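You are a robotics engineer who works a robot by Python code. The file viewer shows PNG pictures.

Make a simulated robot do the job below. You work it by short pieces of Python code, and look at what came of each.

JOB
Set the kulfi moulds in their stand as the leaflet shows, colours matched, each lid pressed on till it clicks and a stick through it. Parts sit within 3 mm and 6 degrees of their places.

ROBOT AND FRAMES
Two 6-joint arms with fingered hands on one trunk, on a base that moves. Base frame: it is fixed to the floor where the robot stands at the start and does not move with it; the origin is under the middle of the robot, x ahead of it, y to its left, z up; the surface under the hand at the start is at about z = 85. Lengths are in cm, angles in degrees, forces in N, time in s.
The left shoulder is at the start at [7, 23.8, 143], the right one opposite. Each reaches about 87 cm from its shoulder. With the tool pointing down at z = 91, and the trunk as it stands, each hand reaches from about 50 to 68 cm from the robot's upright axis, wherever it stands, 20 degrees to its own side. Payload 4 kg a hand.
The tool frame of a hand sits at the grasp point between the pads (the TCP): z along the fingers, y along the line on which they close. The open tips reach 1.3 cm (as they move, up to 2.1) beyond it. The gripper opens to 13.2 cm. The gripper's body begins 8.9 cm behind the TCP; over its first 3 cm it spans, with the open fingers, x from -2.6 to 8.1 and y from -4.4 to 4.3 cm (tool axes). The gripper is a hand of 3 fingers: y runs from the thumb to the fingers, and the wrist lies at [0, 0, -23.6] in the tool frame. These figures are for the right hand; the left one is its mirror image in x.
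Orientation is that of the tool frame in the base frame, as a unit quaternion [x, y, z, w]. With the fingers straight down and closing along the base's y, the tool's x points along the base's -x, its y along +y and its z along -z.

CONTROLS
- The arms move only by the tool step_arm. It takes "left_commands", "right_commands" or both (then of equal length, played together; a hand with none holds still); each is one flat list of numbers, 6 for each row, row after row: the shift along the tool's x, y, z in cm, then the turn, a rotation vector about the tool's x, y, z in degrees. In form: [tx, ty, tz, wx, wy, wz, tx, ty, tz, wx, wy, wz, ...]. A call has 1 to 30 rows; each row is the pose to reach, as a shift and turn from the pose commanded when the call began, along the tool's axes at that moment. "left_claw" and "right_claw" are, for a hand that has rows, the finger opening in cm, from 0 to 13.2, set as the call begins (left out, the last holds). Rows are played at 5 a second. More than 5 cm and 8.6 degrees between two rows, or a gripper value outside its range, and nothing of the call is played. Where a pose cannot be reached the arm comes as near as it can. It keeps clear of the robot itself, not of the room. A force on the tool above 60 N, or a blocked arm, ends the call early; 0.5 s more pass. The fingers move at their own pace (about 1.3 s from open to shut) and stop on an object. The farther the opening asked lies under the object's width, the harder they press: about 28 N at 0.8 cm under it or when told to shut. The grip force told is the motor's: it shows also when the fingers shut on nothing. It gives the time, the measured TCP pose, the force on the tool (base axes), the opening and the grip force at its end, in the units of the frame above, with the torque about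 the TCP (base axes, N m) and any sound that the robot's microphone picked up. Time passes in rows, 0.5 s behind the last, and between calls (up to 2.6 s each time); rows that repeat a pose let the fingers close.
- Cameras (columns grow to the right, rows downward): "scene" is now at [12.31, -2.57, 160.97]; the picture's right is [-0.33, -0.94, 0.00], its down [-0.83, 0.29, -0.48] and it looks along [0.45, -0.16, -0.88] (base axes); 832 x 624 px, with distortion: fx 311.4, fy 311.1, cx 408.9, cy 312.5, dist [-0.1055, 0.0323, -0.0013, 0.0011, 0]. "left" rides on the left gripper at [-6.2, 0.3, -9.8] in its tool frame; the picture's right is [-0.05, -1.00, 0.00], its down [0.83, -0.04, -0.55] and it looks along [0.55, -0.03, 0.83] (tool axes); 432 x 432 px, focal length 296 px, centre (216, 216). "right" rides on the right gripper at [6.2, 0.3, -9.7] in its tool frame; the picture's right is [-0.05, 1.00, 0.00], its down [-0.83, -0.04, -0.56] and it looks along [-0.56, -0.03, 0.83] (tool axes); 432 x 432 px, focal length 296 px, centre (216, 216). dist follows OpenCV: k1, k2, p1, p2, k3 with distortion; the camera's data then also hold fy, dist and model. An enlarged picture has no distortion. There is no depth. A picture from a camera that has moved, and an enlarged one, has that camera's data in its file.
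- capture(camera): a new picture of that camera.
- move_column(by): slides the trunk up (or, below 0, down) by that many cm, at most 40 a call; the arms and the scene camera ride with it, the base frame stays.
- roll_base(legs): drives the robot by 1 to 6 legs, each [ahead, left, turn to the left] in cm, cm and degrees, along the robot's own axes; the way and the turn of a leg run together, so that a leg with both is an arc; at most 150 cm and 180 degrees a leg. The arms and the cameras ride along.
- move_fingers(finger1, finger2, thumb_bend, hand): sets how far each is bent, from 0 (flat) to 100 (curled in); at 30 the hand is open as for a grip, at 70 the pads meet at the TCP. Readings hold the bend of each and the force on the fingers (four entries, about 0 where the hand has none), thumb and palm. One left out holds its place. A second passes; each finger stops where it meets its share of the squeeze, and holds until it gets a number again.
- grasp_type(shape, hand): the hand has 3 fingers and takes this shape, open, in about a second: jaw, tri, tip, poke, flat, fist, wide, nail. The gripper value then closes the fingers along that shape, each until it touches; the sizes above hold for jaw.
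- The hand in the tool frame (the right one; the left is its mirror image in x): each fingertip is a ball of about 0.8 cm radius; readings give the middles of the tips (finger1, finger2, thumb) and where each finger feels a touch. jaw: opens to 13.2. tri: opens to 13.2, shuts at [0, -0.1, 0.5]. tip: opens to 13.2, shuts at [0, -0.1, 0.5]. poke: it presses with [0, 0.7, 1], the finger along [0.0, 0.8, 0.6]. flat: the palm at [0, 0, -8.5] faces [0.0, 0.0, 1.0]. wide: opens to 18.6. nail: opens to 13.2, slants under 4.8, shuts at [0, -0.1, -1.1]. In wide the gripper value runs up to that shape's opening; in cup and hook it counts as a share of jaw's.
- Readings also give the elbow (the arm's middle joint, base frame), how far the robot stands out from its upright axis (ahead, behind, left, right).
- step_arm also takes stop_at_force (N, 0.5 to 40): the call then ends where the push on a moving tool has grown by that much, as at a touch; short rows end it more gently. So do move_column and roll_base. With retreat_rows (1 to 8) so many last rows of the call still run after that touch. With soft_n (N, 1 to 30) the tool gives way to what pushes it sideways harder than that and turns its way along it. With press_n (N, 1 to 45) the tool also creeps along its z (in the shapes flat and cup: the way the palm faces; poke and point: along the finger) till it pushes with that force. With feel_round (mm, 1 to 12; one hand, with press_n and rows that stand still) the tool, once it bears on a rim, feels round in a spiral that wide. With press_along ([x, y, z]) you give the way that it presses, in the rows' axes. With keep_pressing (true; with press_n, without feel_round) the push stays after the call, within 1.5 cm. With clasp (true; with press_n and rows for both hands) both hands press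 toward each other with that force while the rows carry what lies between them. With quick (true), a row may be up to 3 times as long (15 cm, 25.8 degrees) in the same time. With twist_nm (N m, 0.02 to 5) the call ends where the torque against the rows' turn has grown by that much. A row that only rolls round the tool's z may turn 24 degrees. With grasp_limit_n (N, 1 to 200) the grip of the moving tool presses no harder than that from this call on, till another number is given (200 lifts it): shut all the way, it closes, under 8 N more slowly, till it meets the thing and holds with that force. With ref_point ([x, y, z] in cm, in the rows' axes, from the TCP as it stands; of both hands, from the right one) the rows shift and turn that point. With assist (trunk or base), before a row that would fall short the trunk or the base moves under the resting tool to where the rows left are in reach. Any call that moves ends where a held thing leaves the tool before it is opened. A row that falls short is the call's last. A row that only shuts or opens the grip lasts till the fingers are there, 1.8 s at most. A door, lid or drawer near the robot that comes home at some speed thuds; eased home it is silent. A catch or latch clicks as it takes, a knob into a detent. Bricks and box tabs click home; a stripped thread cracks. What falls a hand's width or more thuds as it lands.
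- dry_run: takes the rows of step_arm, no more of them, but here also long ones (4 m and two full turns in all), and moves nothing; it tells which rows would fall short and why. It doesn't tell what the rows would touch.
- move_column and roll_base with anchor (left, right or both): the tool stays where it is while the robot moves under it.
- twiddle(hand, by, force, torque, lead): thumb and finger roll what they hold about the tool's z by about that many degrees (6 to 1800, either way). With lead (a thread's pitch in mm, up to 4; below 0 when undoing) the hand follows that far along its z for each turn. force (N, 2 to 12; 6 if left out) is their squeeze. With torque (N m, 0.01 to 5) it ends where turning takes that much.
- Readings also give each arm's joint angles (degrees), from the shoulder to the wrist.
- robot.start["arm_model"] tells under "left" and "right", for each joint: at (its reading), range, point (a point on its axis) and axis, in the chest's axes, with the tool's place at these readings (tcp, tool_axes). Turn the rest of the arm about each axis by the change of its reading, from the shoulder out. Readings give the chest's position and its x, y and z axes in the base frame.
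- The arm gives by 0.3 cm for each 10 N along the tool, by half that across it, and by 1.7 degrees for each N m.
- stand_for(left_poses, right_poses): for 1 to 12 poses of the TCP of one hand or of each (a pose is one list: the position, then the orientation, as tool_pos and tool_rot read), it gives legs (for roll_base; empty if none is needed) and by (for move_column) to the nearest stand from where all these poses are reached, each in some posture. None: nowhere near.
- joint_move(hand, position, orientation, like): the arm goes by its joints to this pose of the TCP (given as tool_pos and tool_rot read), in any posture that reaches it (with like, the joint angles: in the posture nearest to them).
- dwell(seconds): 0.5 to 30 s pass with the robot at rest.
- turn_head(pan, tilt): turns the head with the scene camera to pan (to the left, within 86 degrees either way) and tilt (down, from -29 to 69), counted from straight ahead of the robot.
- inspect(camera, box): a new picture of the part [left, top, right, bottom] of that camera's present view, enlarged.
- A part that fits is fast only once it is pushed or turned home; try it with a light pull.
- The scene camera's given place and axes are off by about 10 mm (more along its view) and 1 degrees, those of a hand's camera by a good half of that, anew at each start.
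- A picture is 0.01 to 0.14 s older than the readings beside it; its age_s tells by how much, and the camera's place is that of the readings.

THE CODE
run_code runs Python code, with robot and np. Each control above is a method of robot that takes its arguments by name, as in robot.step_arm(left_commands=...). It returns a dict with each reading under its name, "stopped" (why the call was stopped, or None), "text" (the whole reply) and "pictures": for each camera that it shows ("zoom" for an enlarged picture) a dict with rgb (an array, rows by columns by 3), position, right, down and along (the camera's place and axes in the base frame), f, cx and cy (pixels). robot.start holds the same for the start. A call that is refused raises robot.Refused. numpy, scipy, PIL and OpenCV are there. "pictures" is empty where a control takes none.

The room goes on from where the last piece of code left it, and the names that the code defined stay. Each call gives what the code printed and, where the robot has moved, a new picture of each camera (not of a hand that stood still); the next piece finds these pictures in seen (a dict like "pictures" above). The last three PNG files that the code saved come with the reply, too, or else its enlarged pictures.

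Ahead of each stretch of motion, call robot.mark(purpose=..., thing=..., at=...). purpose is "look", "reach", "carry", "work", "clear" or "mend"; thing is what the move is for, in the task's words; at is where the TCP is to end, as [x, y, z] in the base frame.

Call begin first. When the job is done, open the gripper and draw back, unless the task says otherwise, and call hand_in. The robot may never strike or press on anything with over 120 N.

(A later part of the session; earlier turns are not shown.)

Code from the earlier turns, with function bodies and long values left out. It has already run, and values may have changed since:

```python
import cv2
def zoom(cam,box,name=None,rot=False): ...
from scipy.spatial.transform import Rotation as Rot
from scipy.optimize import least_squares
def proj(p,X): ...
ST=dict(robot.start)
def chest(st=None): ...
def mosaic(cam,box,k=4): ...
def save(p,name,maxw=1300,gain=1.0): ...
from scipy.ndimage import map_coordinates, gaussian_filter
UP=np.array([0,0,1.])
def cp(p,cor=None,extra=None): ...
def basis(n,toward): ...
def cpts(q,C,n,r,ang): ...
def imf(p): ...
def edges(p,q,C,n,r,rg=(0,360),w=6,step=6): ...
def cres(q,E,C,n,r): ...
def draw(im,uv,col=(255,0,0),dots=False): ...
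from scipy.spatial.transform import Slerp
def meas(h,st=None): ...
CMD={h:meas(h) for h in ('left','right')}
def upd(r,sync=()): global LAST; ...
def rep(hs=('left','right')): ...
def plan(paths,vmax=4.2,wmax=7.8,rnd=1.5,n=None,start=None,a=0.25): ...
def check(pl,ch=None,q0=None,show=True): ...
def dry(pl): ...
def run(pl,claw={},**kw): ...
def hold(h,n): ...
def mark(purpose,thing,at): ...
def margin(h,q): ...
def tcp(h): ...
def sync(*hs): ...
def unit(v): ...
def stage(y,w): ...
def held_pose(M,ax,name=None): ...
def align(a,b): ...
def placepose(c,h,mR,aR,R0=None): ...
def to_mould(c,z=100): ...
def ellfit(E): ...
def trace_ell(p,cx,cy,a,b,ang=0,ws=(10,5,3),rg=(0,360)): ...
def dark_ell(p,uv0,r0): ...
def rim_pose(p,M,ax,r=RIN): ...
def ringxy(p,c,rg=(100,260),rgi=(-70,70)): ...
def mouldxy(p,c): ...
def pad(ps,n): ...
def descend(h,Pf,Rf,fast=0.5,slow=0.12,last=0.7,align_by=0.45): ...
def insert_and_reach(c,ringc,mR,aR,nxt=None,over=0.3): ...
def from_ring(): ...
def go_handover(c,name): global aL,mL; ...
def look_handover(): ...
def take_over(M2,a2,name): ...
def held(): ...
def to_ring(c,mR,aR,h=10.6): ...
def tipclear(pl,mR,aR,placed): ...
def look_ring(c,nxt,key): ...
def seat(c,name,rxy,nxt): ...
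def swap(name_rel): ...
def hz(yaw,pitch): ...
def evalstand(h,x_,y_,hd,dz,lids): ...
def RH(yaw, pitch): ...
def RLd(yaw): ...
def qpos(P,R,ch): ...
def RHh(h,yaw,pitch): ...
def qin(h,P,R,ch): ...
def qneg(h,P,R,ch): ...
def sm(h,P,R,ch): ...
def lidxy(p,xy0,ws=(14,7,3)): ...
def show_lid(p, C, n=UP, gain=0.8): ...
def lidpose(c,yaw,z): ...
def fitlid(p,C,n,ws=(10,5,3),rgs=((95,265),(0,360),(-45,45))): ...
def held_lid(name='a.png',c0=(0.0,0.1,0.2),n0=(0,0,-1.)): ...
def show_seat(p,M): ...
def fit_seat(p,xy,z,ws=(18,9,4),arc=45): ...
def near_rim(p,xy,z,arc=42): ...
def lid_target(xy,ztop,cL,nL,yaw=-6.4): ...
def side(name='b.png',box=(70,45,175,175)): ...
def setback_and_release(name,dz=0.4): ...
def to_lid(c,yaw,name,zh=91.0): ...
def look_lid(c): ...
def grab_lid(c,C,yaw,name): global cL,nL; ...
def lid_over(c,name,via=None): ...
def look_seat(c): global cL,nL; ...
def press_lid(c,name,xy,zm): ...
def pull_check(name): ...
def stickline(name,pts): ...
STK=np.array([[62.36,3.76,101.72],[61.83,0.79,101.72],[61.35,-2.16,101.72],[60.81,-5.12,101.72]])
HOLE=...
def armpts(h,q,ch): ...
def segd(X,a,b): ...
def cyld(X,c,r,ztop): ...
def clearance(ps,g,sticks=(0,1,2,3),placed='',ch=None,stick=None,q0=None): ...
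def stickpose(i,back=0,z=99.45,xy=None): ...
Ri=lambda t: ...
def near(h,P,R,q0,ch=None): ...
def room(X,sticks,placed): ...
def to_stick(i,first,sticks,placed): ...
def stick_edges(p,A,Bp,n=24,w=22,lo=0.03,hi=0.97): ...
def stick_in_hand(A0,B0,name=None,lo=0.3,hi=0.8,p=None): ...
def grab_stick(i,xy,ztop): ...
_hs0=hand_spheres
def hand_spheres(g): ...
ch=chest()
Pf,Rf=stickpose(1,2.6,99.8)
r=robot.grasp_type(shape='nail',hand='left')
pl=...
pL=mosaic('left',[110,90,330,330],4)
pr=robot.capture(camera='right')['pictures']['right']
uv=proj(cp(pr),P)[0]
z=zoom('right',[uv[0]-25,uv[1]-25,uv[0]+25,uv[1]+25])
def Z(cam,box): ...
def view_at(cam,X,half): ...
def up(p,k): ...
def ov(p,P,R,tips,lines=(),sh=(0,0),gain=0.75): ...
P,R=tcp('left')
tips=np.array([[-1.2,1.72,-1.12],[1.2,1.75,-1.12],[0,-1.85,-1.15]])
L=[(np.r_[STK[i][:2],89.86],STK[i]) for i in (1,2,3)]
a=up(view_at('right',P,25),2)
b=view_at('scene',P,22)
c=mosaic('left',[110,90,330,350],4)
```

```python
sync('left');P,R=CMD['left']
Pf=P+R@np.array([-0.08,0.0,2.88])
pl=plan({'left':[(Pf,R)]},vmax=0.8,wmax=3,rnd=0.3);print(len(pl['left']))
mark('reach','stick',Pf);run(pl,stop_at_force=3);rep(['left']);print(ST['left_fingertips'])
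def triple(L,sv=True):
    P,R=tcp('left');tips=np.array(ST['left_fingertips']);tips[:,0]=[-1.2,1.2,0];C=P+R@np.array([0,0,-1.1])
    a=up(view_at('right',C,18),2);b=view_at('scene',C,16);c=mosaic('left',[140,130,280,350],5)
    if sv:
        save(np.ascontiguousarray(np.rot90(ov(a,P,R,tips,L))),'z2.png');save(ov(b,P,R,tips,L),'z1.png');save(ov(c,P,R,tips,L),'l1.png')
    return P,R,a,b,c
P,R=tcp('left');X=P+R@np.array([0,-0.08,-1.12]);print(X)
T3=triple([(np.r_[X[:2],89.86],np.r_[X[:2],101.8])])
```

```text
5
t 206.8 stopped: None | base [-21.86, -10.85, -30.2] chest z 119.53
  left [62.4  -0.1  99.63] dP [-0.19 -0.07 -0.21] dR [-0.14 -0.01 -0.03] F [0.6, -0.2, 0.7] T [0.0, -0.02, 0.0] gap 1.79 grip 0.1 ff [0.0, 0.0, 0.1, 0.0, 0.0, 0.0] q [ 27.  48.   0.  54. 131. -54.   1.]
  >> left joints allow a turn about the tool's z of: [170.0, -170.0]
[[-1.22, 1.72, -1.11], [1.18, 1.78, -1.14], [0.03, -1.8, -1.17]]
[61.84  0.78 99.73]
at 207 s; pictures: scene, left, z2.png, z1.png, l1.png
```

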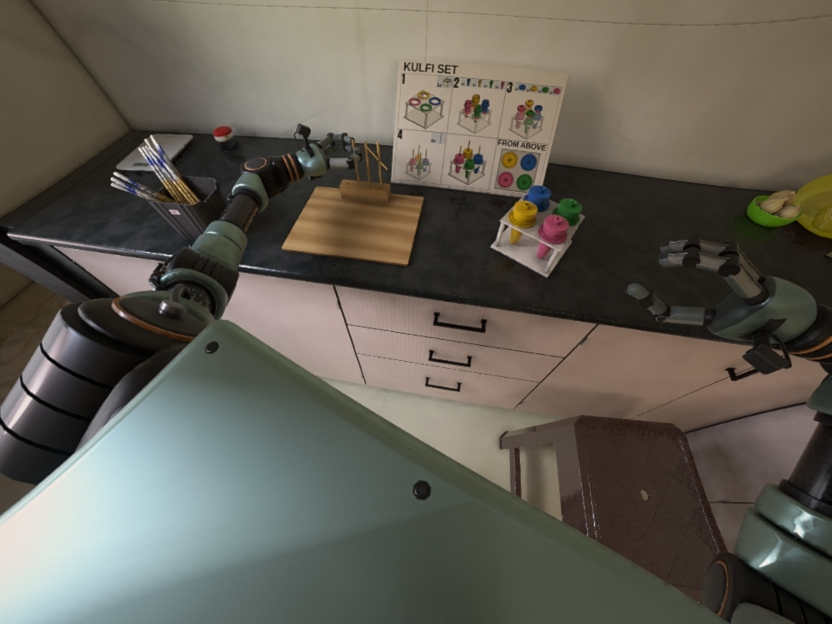

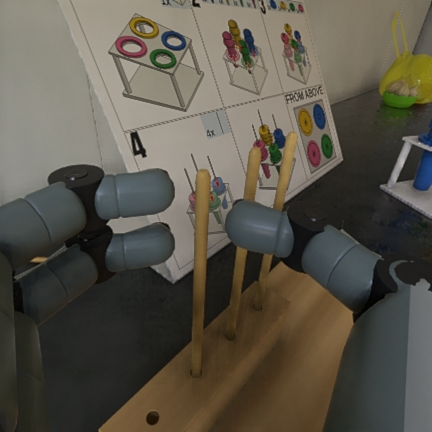

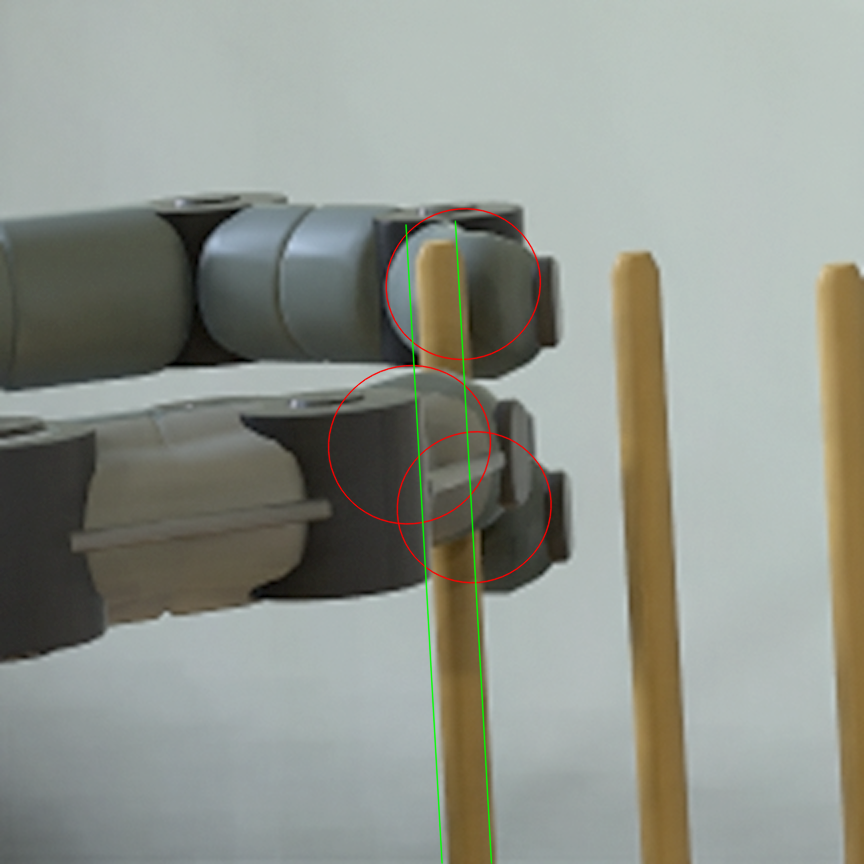

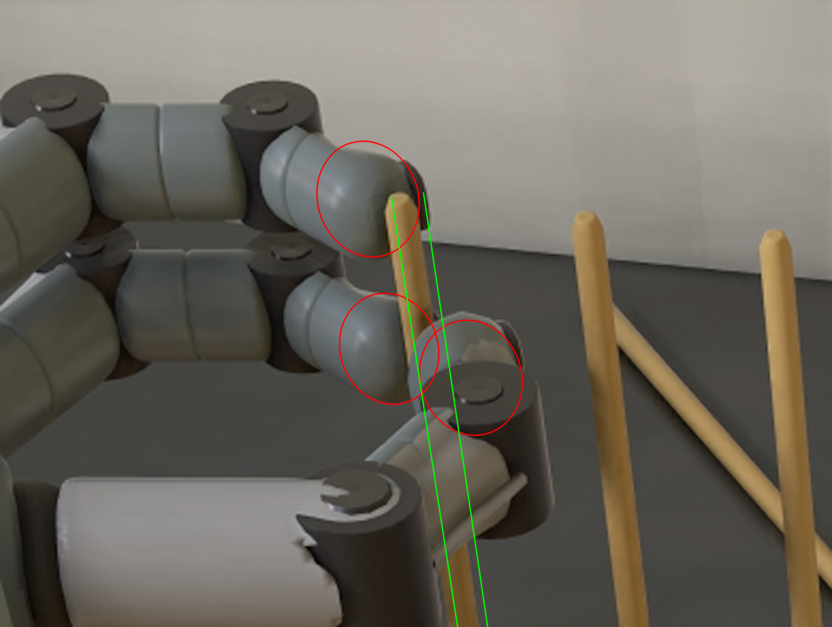

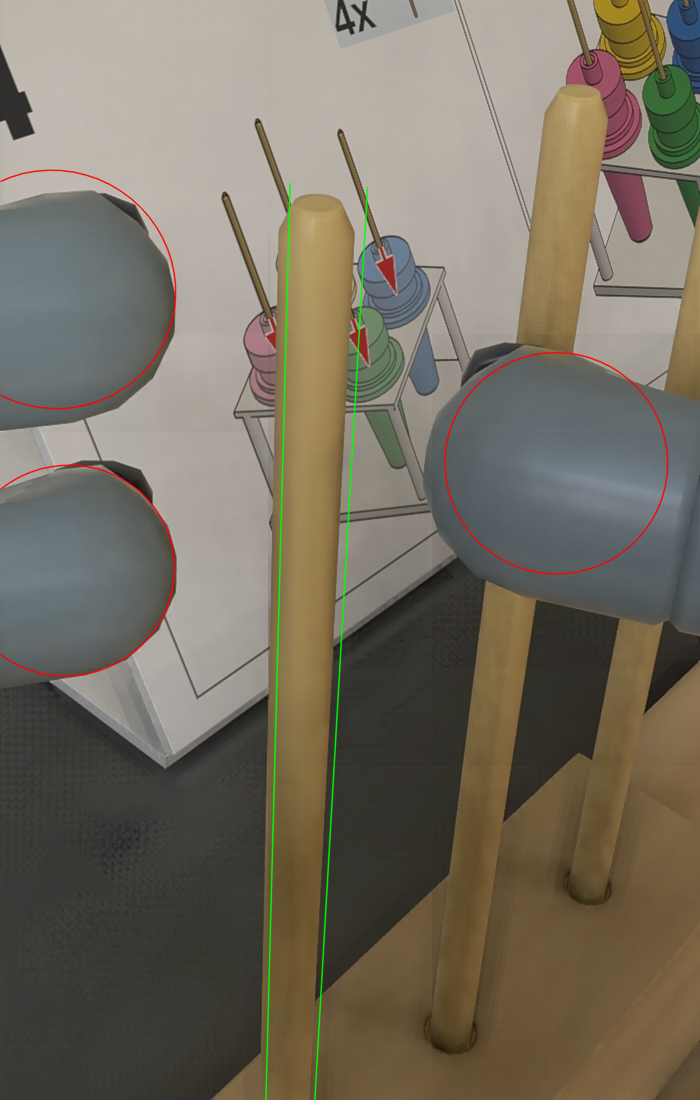

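```python
sync('left');mark('reach','stick',CMD['left'][0])
run(hold('left',1),{'left':0.1},grasp_limit_n=5);rep(['left'])
def touch():
    t=np.array(ST['left_fingertips']);c=ST['left_touch'];print('tips',t.tolist(),'touch',c)
    try:
        d=np.array(c,float)-t;print('angles out',np.round(np.degrees(np.arctan2(d[:,2],np.abs(d[:,1])))),'dist',np.round(np.linalg.norm(d,axis=1),2))
    except Exception as e:print(e)
touch();print(LAST['text'][:900])
P,R=tcp('left');X=P+R@np.array([0,-0.0,-1.12])
T3=triple([(np.r_[X[:2],89.86],np.r_[X[:2],101.8])])
```

```text
t 208.2 stopped: None | base [-21.86, -10.85, -30.2] chest z 119.53
  left [62.39 -0.06 99.67] dP [-0.1   0.08 -0.07] dR [ 0.02 -0.01 -0.17] F [0.2, -0.5, 0.0] T [-0.01, -0.01, 0.0] gap 0.15 grip 5.6 ff [2.0, 1.9, 0.0, 0.0, 4.1, 0.0] q [ 27.  48.   0.  54. 131. -54.   1.]
  >> left joints allow a turn about the tool's z of: [170.0, -170.0]
tips [[-1.26, 0.71, -1.13], [1.17, 0.83, -1.12], [0.07, -1.15, -1.18]] touch [[-1.16, 0.07, -1.15], [1.14, 0.12, -1.24], [0.01, -0.3, -1.31]]
angles out [ -2. -10.  -9.] dist [0.65 0.72 0.86]
t: 208.2
left_tool_pos: [62.39, -0.06, 99.67]
left_tool_rot: [0.347, 0.615, -0.35, 0.615]
left_ft_force: [0.2, -0.5, 0.0]
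left_mean force: [-0.02, -0.09, -0.22]
left_ft_torque: [-0.01, -0.01, 0.0]
left_finger_gap: 0.15
left_grasp_force: 5.6
left_shape: nail
left_bend: [75.0, 75.0, 88.0]
left_finger forces: [2.0, 1.9, 0.0, 0.0, 4.1, 0.0]
left_fingertips: [[-1.26, 0.71, -1.13], [1.17, 0.83, -1.12], [0.07, -1.15, -1.18]]
left_touch: [[-1.16, 0.07, -1.15], [1.14, 0.12, -1.24], [0.01, -0.3, -1.31]]
left_joint angles: [26.6, 48.0, 0.0, 54.4, 131.3, -54.4, 1.1]
left_elbow: [18.56, 20.66, 101.56]
right_tool_pos: [14.32, -43.56, 110.17]
right_tool_rot: [0.186, 0.683, 0.682, 0.183]
right_ft_force: [0.7, 0.1, -0.5]
right_mean force: [-0.04, -0.01, -0.12]
right_ft_torque: [0.0, -0.03, -0.01]
right_finger_gap: 5.19
right_grasp_force: 0.1
right_shape: jaw
right_bend: [54.0, 54.0, 54.0]
right_finger fo
at 208 s; pictures: scene, left, z2.png, z1.png, l1.png
```

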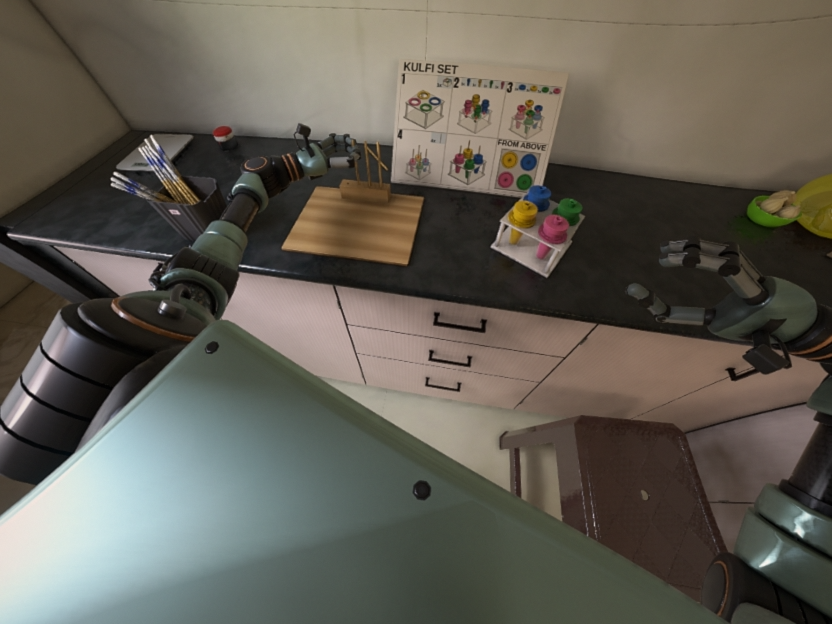

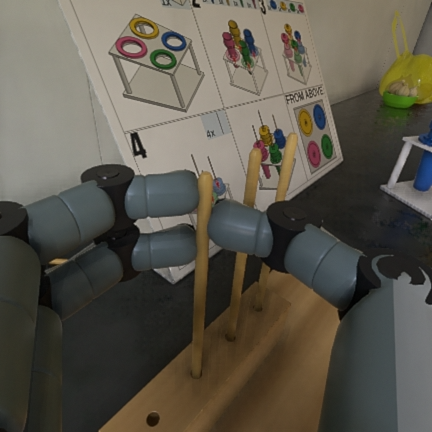

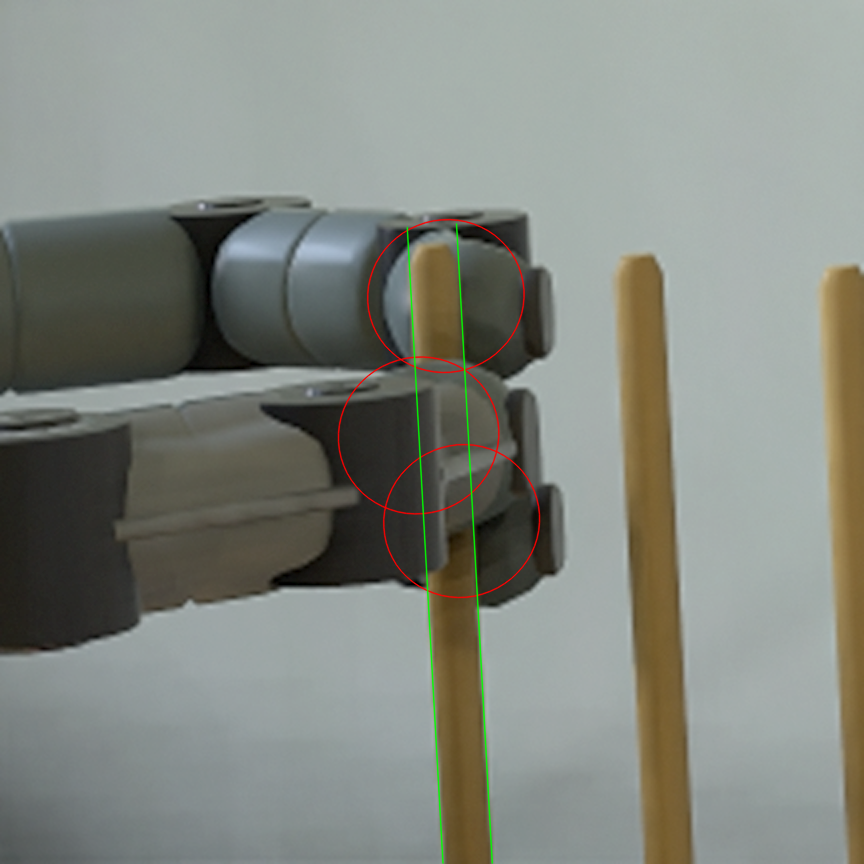

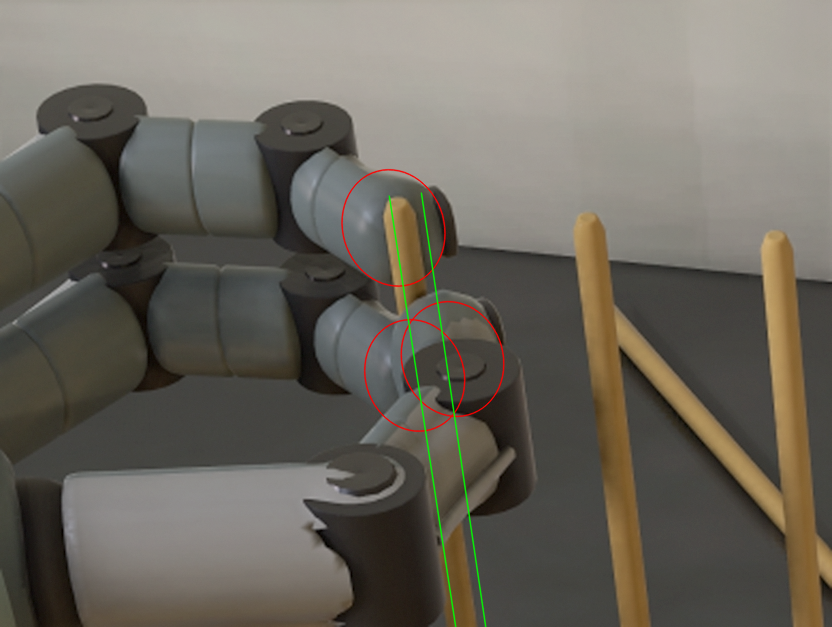

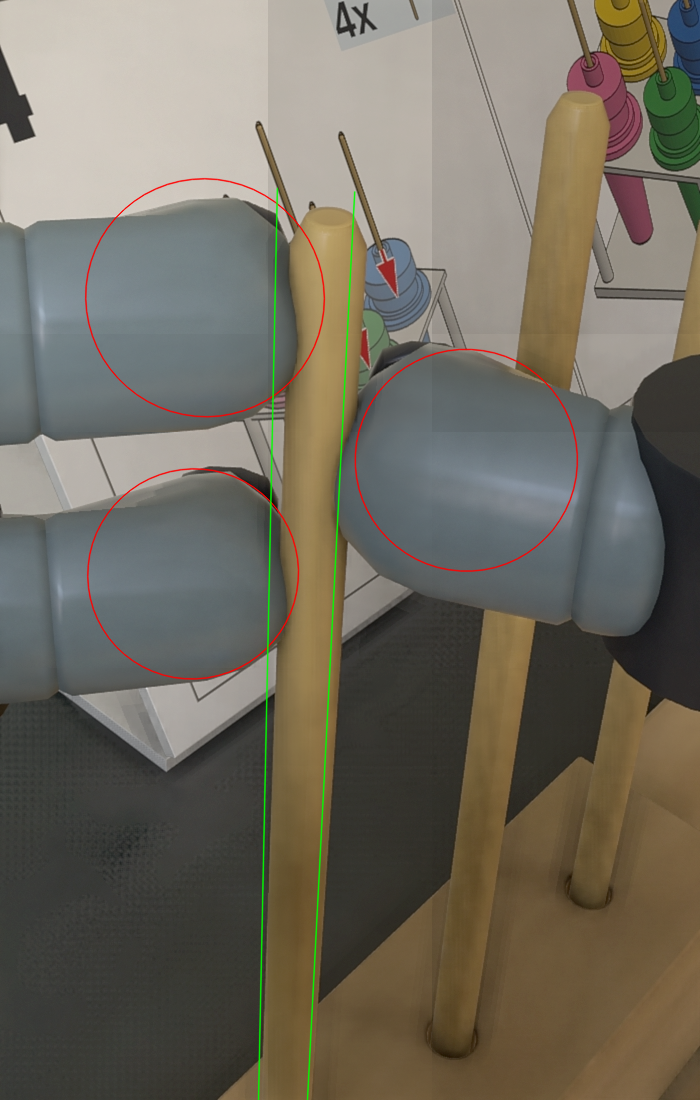

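```python
P,R=CMD['left'];GR=(P.copy(),R.copy())
pl=plan({'left':[(P+np.array([0,0,2.0]),R)]},vmax=0.45,wmax=3,rnd=0.1);print(len(pl['left']))
mark('carry','stick',[45.4,-48.6,100.5])
run(pl,stop_at_force=4);rep(['left']);touch()
P,R=tcp('left');X=P+R@np.array([0,-0.0,-1.12])
T3=triple([(np.r_[X[:2],89.86],np.r_[X[:2],103.8])])
```

```text
6
t 209.8 stopped: None | base [-21.86, -10.85, -30.2] chest z 119.53
  left [ 62.54  -0.03 101.92] dP [0.05 0.11 0.18] dR [ 0.09 -0.05 -0.02] F [-0.1, -0.8, 0.4] T [-0.01, -0.01, 0.02] gap 0.07 grip 4.9 ff [2.3, 2.2, 0.1, 0.0, 4.7, 0.1] q [ 26.  50.   0.  57. 131. -53.   4.]
  >> left joints allow a turn about the tool's z of: [170.0, -160.0]
tips [[-1.16, 0.7, -1.0], [1.17, 0.83, -1.12], [-0.06, -1.05, -1.22]] touch [[-1.11, 0.1, -1.22], [1.16, 0.1, -1.24], [0.02, -0.29, -1.2]]
angles out [-20.  -9.   2.] dist [0.64 0.74 0.76]
at 210 s; pictures: scene, left, z2.png, z1.png, l1.png
```

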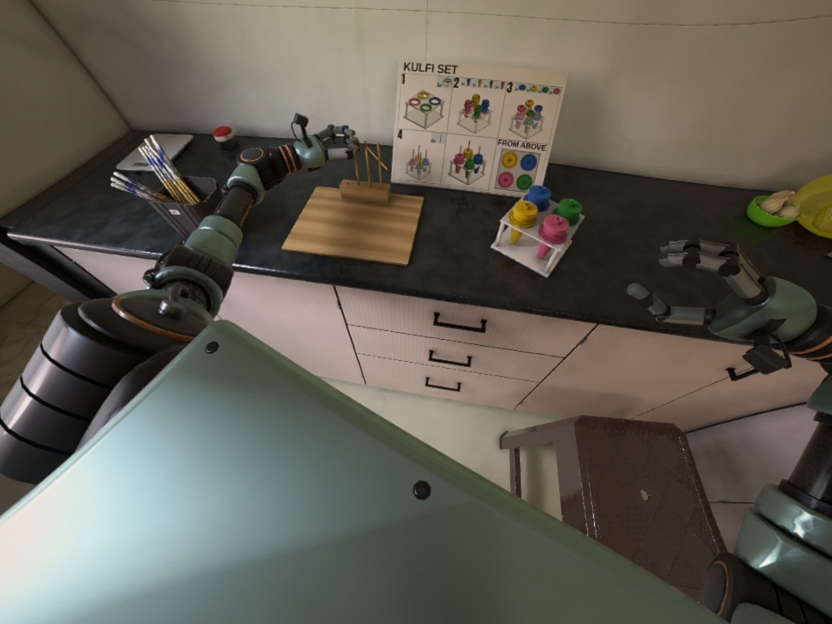

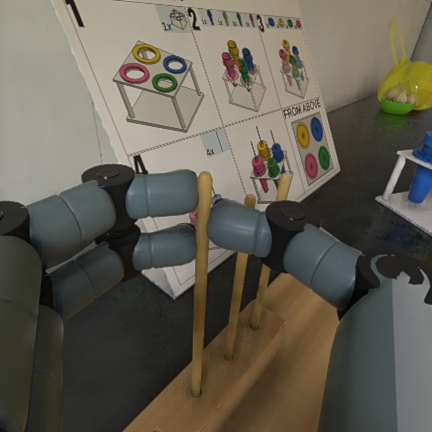

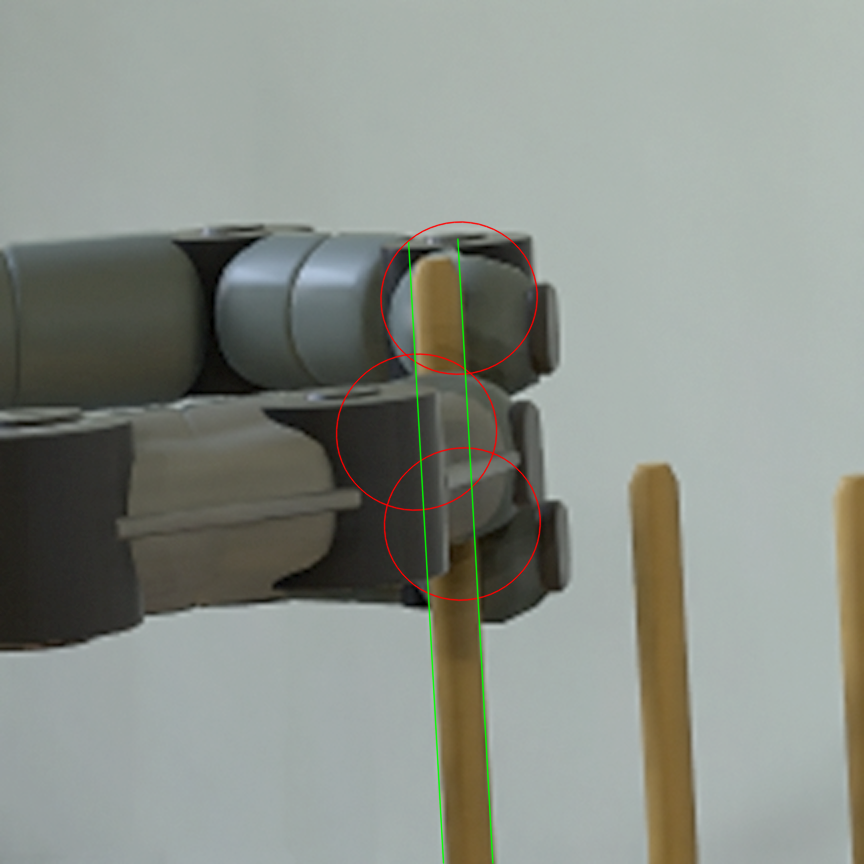

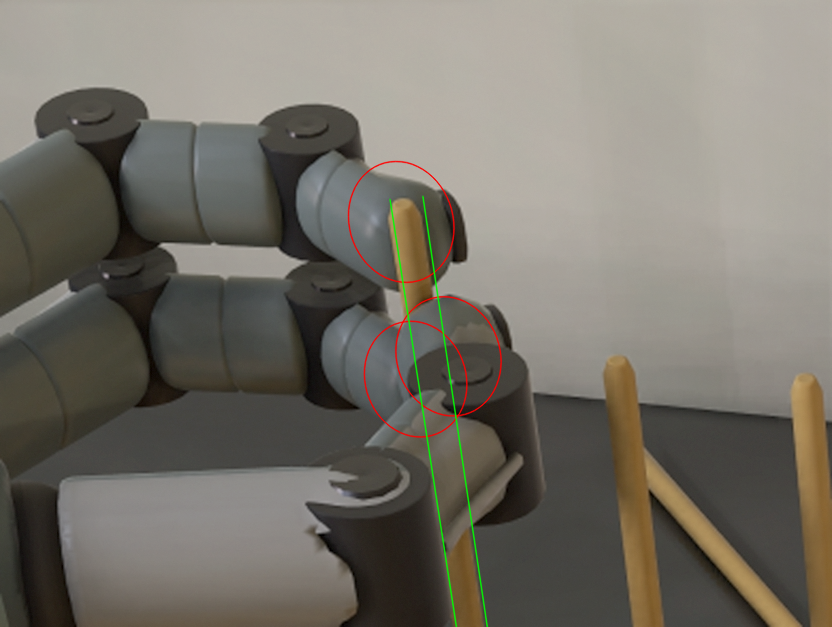

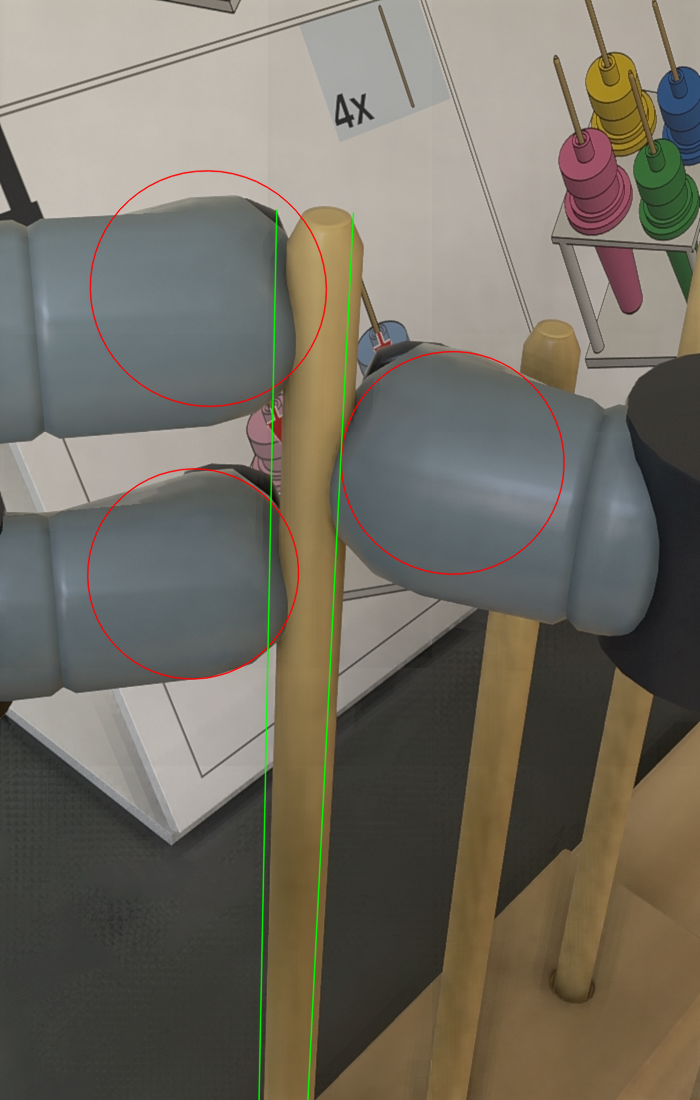

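```python
SG=np.array([0,-0.1,-1.22]);YS=-85
def spose(xy,z,yaw):
    R=RH(yaw,0);return np.r_[xy,z]-R@SG,R
def carry_plan(c,yaw=YS,zh=113.2,zup=107.0,vmax=3.6):
    P,R=CMD['left'];X=P+R@SG;H=HOLE[c]
    wp=[(np.r_[P[:2],zup],R),spose(X[:2]+[-3.6,-2.0],111.0,-62),spose([54.5,-16],113.3,-70),spose(H*0.7+0.3*np.array([54.5,-16])+[1,0],zh+0.3,yaw+4),spose(H,zh,yaw)]
    return plan({'left':wp},vmax=vmax,wmax=5,rnd=1.5,a=0.35)
pl=carry_plan('g');print(check(pl));dry(pl)
print(clearance(pl['left'],0.2,sticks=(2,3),stick=(SG+[-2,0,0],SG+[14,0,0])))
print(np.round([p+r@SG for p,r in pl['left']],1).tolist())
```

```text
left 23 rows; margin 15.1 min [ 22.  -4.   0.  59.  69. -59.   6.] max [ 53.  58.   0.  84. 130. -46.  40.] step 7.2
True
every row is in reach
left fingertips at the last pose, as now bent (base frame): [[46.2, -47.8, 114.2], [46.3, -47.7, 111.8], [44.5, -47.7, 113.0]]
{'*block': (-0.2, 1), 's2': (0.1, 0), '*lidg': (1.3, 22), '*s2': (1.7, 4), '*lidb': (2.1, 17)}
[[61.8, 0.9, 102.5], [61.8, 0.8, 103.6], [61.6, 0.8, 105.2], [61.2, 0.5, 107.0], [60.0, -0.1, 108.9], [58.5, -1.6, 110.5], [57.4, -4.2, 111.5], [56.6, -7.5, 112.0], [55.8, -10.8, 112.5], [55.0, -14.2, 113.0], [54.1, -17.5, 113.3], [53.3, -20.9, 113.3], [52.5, -24.2, 113.4], [51.7, -27.6, 113.4], [50.9, -31.0, 113.4], [50.1, -34.3, 113.5], [49.2, -37.5, 113.5], [48.3, -40.3, 113.4], [47.5, -42.5, 113.4], [46.7, -44.4, 113.3], [46.1, -45.9, 113.3], [45.7, -47.0, 113.2], [45.4, -47.7, 113.2]]
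at 210 s; pictures: scene
```

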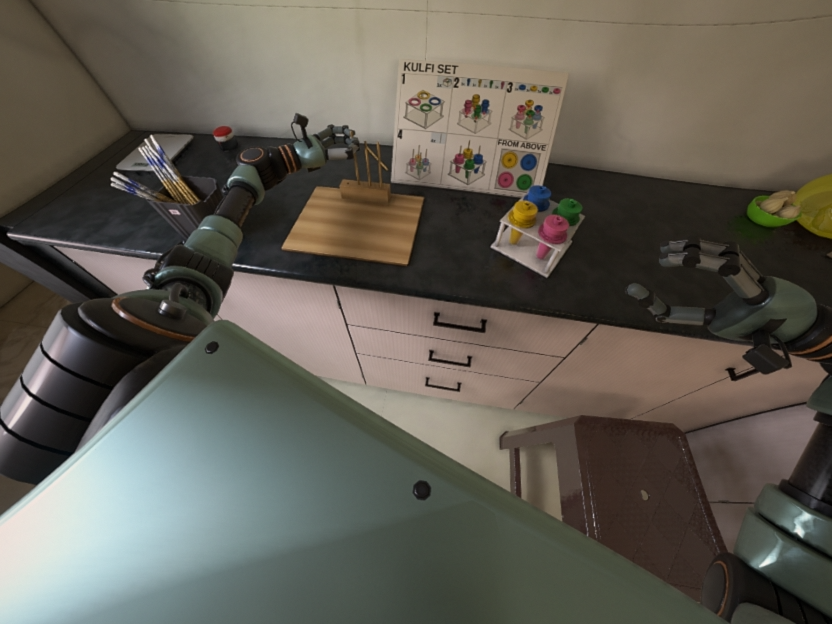

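```python
def carry_plan(c,dzs,yaw=YS,zh=113.2,zup=108.0,vmax=3.6,X1=None):
    P,R=CMD['left'];X=P+R@SG;H=HOLE[c]
    pre=[(P+np.array([0,0,d]),R) for d in dzs]
    wp=[(np.r_[P[:2],zup],R),spose(X[:2]+[-3.6,-2.0],111.5,-62),spose([54.5,-18],113.3,-70),spose(H*0.7+0.3*np.array([54.5,-18])+[1,0],zh+0.3,yaw+4),spose(H,zh,yaw)]
    pl=plan({'left':wp},vmax=vmax,wmax=5,rnd=1.5,a=0.33,start={'left':pre[-1]})
    return {'left':pre+pl['left']}
pl=carry_plan('g',[0.3,0.8,1.4,2.0,2.7]);ok=check(pl)
print(clearance(pl['left'][4:],0.2,sticks=(2,3),stick=(SG+[-2,0,0],SG+[14,0,0])))
print(np.round([p+r@SG for p,r in pl['left']][:10],2).tolist())
assert ok
mark('carry','stick',spose(HOLE['g'],100.8,YS)[0])
run(pl);rep(['left']);touch()
pL=mosaic('left',[130,140,290,432],4);save(pL,'l1.png',gain=1.2)
pS=mosaic('scene',[500,100,620,260],6);save(pS,'s1.png',gain=1.2)
pR=mosaic('right',[70,270,330,410],4);save(np.ascontiguousarray(np.rot90(pR['rgb'])),'r1.png',gain=1.2)
```

```text
left 27 rows; margin 15.1 min [ 23.  -4.   0.  58.  69. -59.   5.] max [ 53.  58.   0.  84. 131. -46.  41.] step 7.3
{'*block': (0.3, 0), '*lidg': (1.3, 22), 's2': (1.7, 0), '*s2': (1.7, 4), '*lidb': (2.1, 18)}
[[61.77, 0.85, 102.03], [61.77, 0.85, 102.53], [61.77, 0.85, 103.13], [61.77, 0.85, 103.73], [61.77, 0.85, 104.43], [61.74, 0.84, 105.17], [61.62, 0.77, 106.34], [61.2, 0.54, 107.82], [60.19, -0.05, 109.43], [58.75, -1.32, 110.87]]
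t 216.4 stopped: None | base [-21.86, -10.85, -30.2] chest z 119.46
  left [ 45.62 -48.8  113.03] dP [-0.04  0.09 -0.17] dR [0.45 0.13 0.04] F [-0.5, 0.2, 0.4] T [0.0, 0.0, 0.01] gap 0.11 grip 4.5 ff [2.0, 1.9, 0.1, 0.0, 3.8, 0.0] q [ 52.  -4.   0.  64.  69. -57.  32.]
  >> left joints allow a turn about the tool's z of: [200.0, -140.0]
tips [[-1.13, 0.72, -1.02], [1.17, 0.66, -1.12], [0.04, -1.13, -1.24]] touch [[-1.02, 0.07, -1.23], [1.25, 0.09, -1.32], [0.03, -0.43, -1.37]]
angles out [-18. -19. -11.] dist [0.69 0.61 0.71]
at 216 s; pictures: scene, left, l1.png, s1.png, r1.png
```

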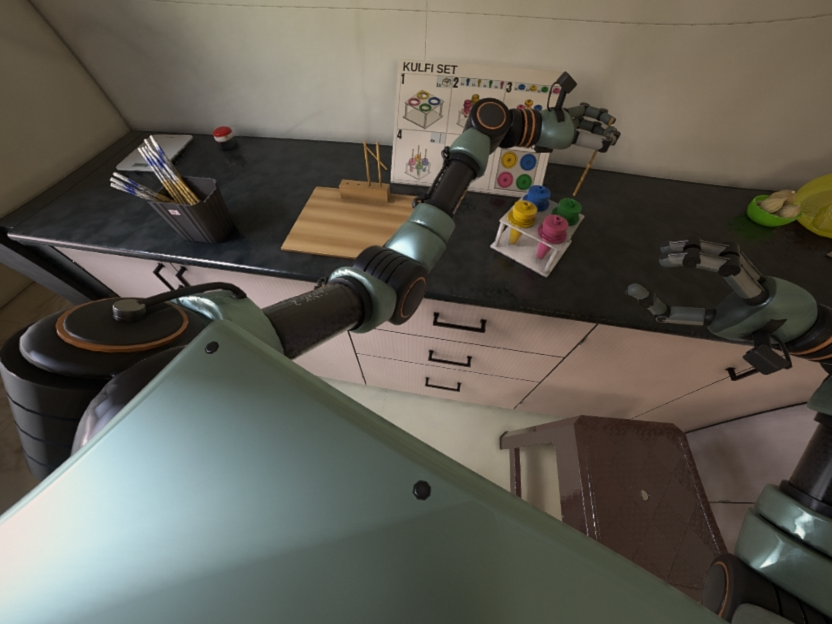

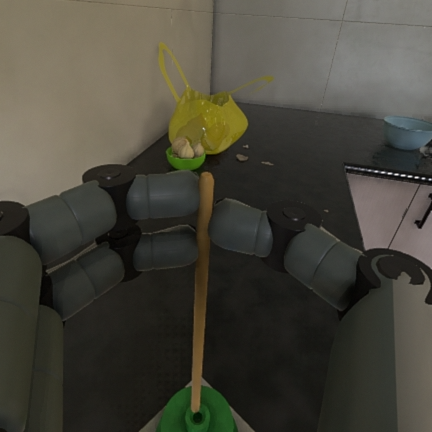

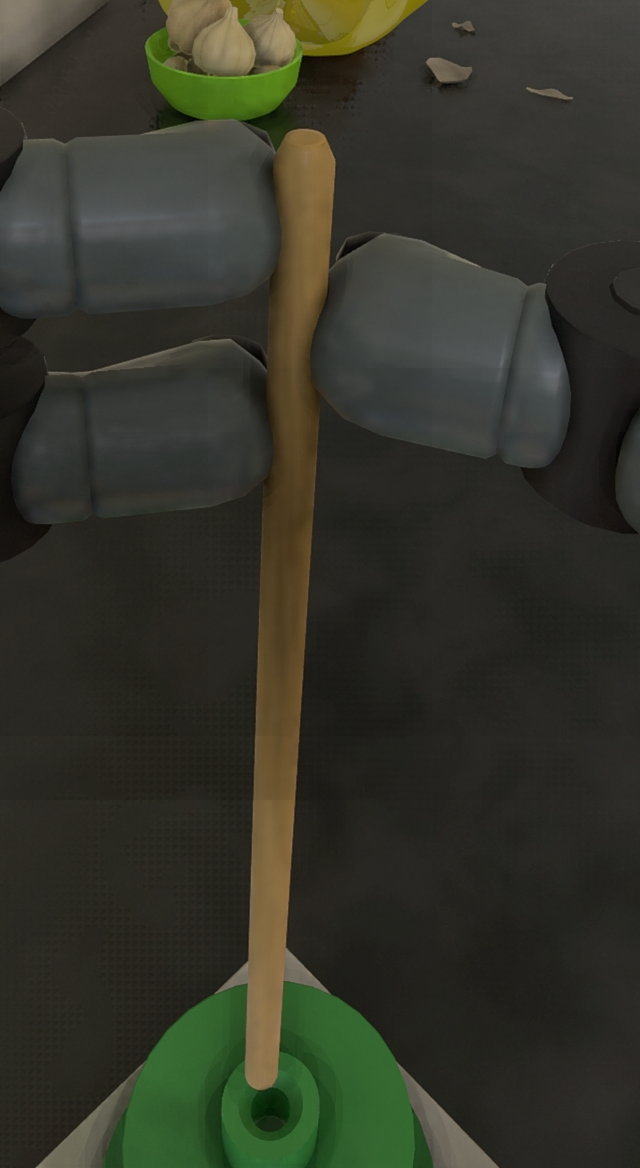

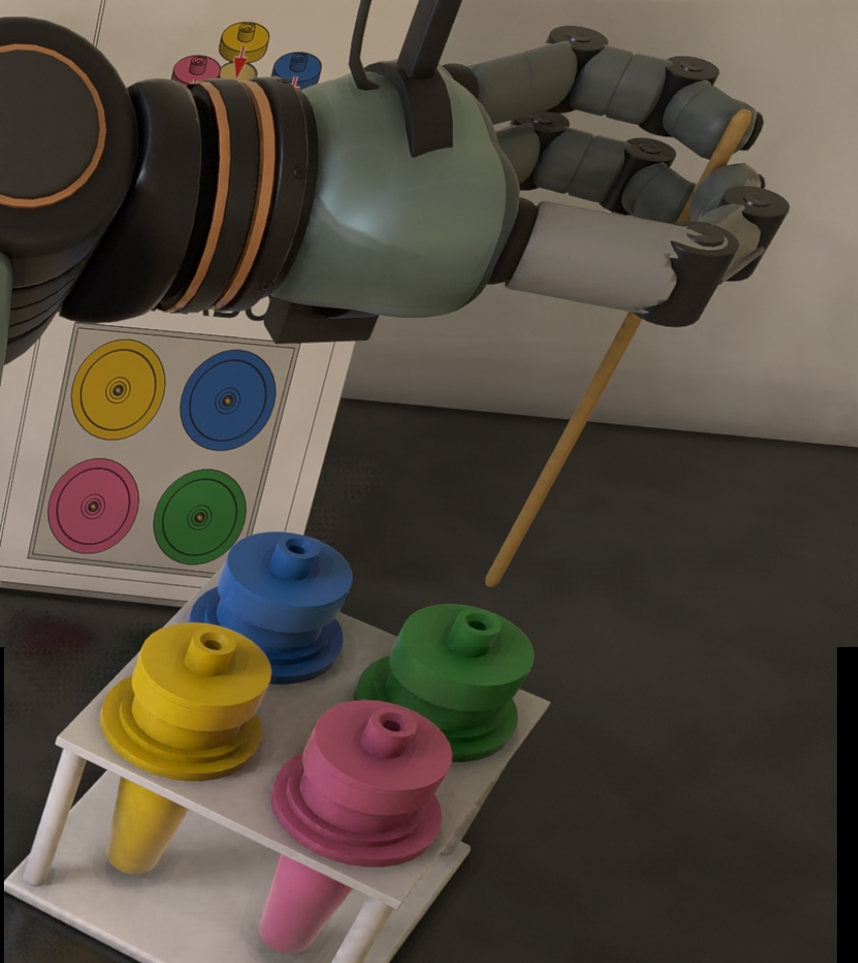

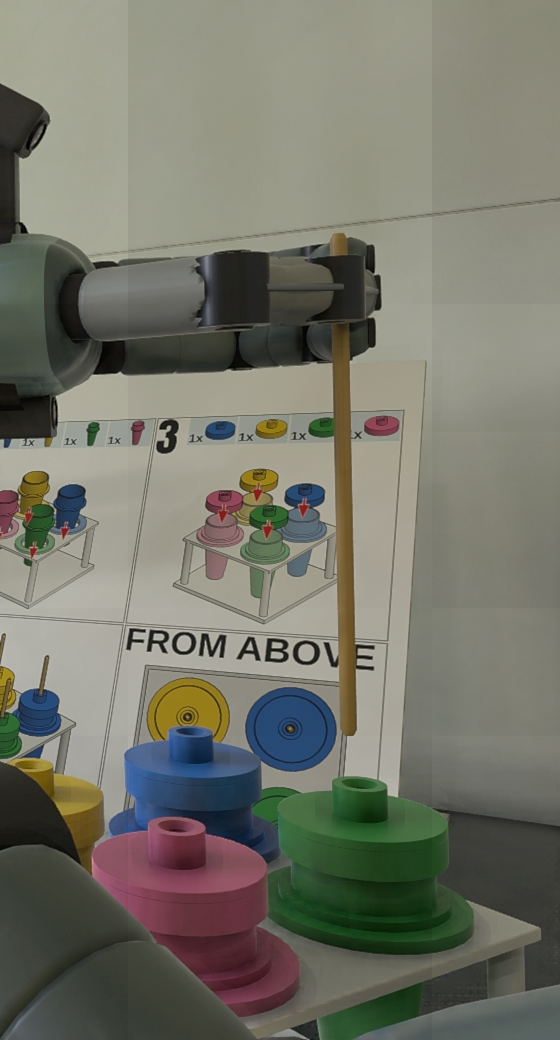

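```python
ZB=97.55;LS=15.8
def box_of(cam,Xs,m):
    p=robot.capture(camera=cam)['pictures'][cam];p['cam']=cam;uv=proj(cp(p),np.array(Xs));W,H=(832,624) if cam=='scene' else (432,432)
    return [max(0,uv[:,0].min()-m),max(0,uv[:,1].min()-m),min(W,uv[:,0].max()+m),min(H,uv[:,1].max()+m)]
def shifted(p,sh):
    q=dict(p);q['cx']=p['cx']+sh[0];q['cy']=p['cy']+sh[1];return q
def fit_boss(p,H,sh0=(0,0)):
    """image shift that lays the lid's circles on the picture"""
    sh=np.array(sh0,float);C=np.r_[H,ZB]
    if p['cam']=='left':spec=[(C,0.8,(60,150,210,300)),(C,0.52,(-150,150)),(C-[0,0,1.0],2.45,(50,165,195,310))]
    else:spec=[(C,0.8,(0,360)),(C,0.52,(0,360)),(C-[0,0,1.0],2.45,(-140,140))]
    F=imf(p);G=np.sqrt(sum(np.gradient(F[...,c])[k]**2 for c in range(3) for k in (0,1)));G=np.minimum(G,np.percentile(G,97));G=gaussian_filter(G,1.0)
    q=cp(p);U=np.vstack([proj(q,cpts(q,C_,UP,r_,np.concatenate([np.arange(rg[i],rg[i+1],6) for i in range(0,len(rg),2)]))) for C_,r_,rg in spec])
    k=q['f']/((C-q['position'])@q['along']);w=int(0.45*k);best=(-1,)
    for dx in range(-w,w+1):
        for dy in range(-w,w+1):
            s=map_coordinates(G,[U[:,1]+sh[1]+dy,U[:,0]+sh[0]+dx],order=1,cval=0).mean()
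            if s>best[0]:best=(s,dx,dy)
    sh=sh+best[1:]
    for w in (3,2):
        q=cp(shifted(p,sh));E=[edges(p,q,C_,UP,r_,rg,w,5) for C_,r_,rg in spec]
        ff=lambda s:np.concatenate([cres(cp(shifted(p,s)),e,C_,UP,r_) for e,(C_,r_,rg) in zip(E,spec)])
        sh=least_squares(ff,sh,loss='soft_l1',f_scale=0.5).x
    return sh,spec,k
def look_tip(c,sg=None,show=True):
    P,R=tcp('left');H=HOLE[c];G0=P+R@(SG if sg is None else sg);d=R[:,0];T0=G0+d*(LS-2.05);out={};ims=[]
    for cam,k,m in (('left',5,42),('scene',6,22),('right',5,30)):
        p=mosaic(cam,box_of(cam,[G0,T0,np.r_[H,96.5]],m),k);imf(p);sh,spec,kk=fit_boss(p,H);ps=shifted(p,sh)
        lo={'left':0.18,'scene':0.42,'right':0.2}[cam]
        E=stick_edges(ps,G0,T0,n=30,w=int(0.7*kk),lo=lo,hi=0.93)
        out[cam]=(ps,E,spec,sh/kk)
    def line(z):return np.r_[z[:2],T0[2]],np.r_[z[2:4],G0[2]]
    def ff(z):
        A,B_=line(z);r=[]
        for cam,(ps,E,_,_) in out.items():
            q=cp(ps);a,b=proj(q,np.array([A,B_]));t=unit(b-a);kk=q['f']/((A-q['position'])@q['along'])
            r.append(((E[:,0]-a[0])*t[1]-(E[:,1]-a[1])*t[0])/kk/0.02)
        return np.concatenate(r)
    s=least_squares(ff,np.r_[T0[:2],G0[:2]],loss='soft_l1');s=least_squares(ff,s.x,loss='cauchy');A,B_=line(s.x);d=unit(A-B_)
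    # the end of the stick, from the side view
    ends=[]
    for cam in ('right','scene'):
        ps=out[cam][0];q=cp(ps);ss=np.arange(-1.6,1.0,0.02);U=proj(q,A+ss[:,None]*d);F=imf(ps);y=map_coordinates(F[...,0]-F[...,2],[U[:,1],U[:,0]],order=1)
        g=y[:-6]-y[6:];ends.append(ss[3:-3][g.argmax()])
    tip=A+ends[0]*d
    print('shifts',{k_:np.round(v[3],2).tolist() for k_,v in out.items()},'res',np.round([np.median(x) for x in np.split(s.fun*0.02,3)],3),'ends',np.round(ends,2))
    print('tip - hole',np.round(tip-np.r_[H,ZB],2),'grip - hole',np.round(B_[:2]-H,2),'lean deg',np.round(np.degrees(-d[:2]),2),'hang',round(float((tip-B_)@d),2),'grip in tool',np.round(R.T@(B_-P),2))
    if show:
        for cam,(ps,E,spec,_) in out.items():
            q=cp(ps);im=np.ascontiguousarray(np.clip(255*(ps['rgb']/255.)**0.75,0,255).astype(np.uint8))
            for C_,r_,rg in spec:draw(im,proj(q,cpts(q,C_,UP,r_,np.arange(0,361,5))),(255,255,255))
            n=unit(np.cross(d,tip-q['position']))
            for sg_ in (-1,1):draw(im,proj(q,np.array([tip,B_])+0.25*sg_*n),(0,255,255))
            draw(im,proj(q,tip),(255,0,0),dots=True)
            u,v=proj(q,np.r_[H,ZB+1])[0].astype(int);kk=q['f']/((tip-q['position'])@q['along']);h=int(3.0*kk)
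            im=cv2.copyMakeBorder(im,h,h,h,h,cv2.BORDER_CONSTANT)[v:v+2*h,u:u+2*h];im=cv2.resize(im,(430,430),interpolation=cv2.INTER_CUBIC)
            ims.append(np.rot90(im) if cam=='right' else im)
        save(np.ascontiguousarray(np.hstack(ims)),'tip.png')
    return tip,d,B_
tip,d,Gp=look_tip('g')
```

```text
shifts {'left': [0.1, 0.21], 'scene': [-0.1, 0.18], 'right': [-0.13, 0.21]} res [ 0. -0.  0.] ends [0.22 0.32]
tip - hole [0.14 0.27 1.52] grip - hole [0.02 0.15] lean deg [-0.49 -0.48] hang 13.97 grip in tool [-0.   -0.05 -1.2 ]
at 216 s; pictures: tip.png
```

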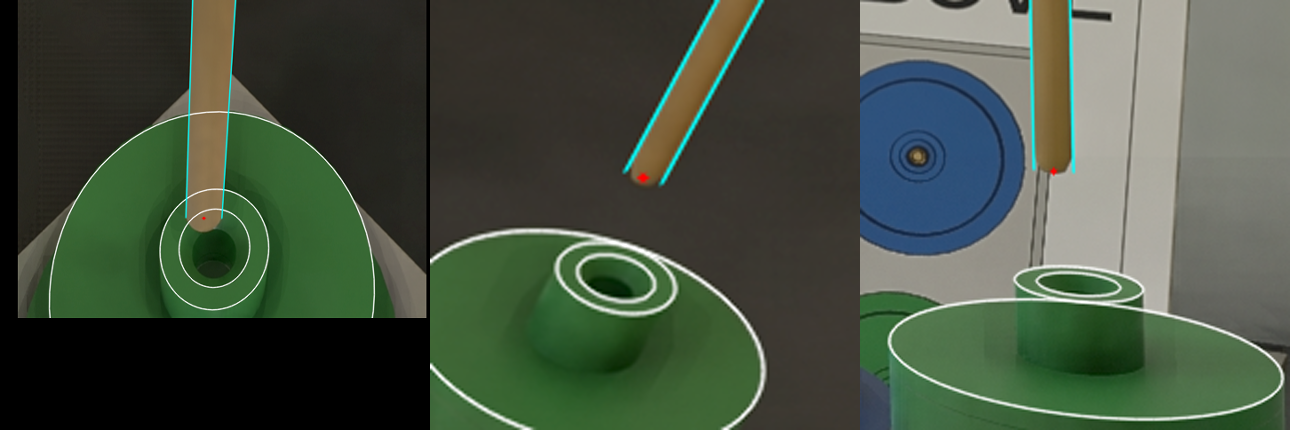

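```python
def aim(c,tip,d,ztip):
    P,R=CMD['left'];Q=align(d,-UP);Q=Q.as_matrix() if hasattr(Q,'as_matrix') else Q
    return np.r_[HOLE[c],ztip]+Q@(P-tip),Q@R
sync('left');Pf,Rf=aim('g',tip,d,ZB+0.2);print(Pf-CMD['left'][0],np.degrees(Rot.from_matrix(Rf@CMD['left'][1].T).as_rotvec()))
ps=descend('left',Pf,Rf,fast=0.4,slow=0.2,last=0.3,align_by=0.7);print(len(ps))
mark('carry','stick',np.r_[Pf[:2],101.0]);run({'left':ps},stop_at_force=2);rep(['left']);touch()
tip,d,Gp=look_tip('g')
```

```text
[-0.02 -0.15 -1.31] [-0.48  0.49 -0.  ]
4
t 217.6 stopped: None | base [-21.86, -10.85, -30.2] chest z 119.46
  left [ 45.52 -48.92 111.79] dP [-0.08 -0.04  0.07] dR [0.07 0.13 0.19] F [0.2, 0.5, 0.0] T [-0.02, 0.0, -0.01] gap 0.11 grip 5.0 ff [2.0, 2.0, 0.1, 0.0, 3.8, 0.0] q [ 51.  -4.   0.  63.  70. -56.  30.]
  >> left joints allow a turn about the tool's z of: [200.0, -140.0]
tips [[-1.13, 0.72, -1.02], [1.17, 0.66, -1.12], [0.04, -1.13, -1.24]] touch [[-1.12, 0.12, -1.27], [1.24, 0.02, -1.31], [0.04, -0.39, -1.33]]
angles out [-23. -17.  -7.] dist [0.65 0.67 0.75]
shifts {'left': [0.0, 0.19], 'scene': [-0.1, 0.18], 'right': [-0.14, 0.21]} res [ 0.   -0.01  0.01] ends [0.32 0.4 ]
tip - hole [-0.02  0.03  0.14] grip - hole [0.02 0.02] lean deg [ 0.16 -0.01] hang 14.07 grip in tool [-0.   -0.1  -1.22]
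at 218 s; pictures: scene, left, tip.png
```

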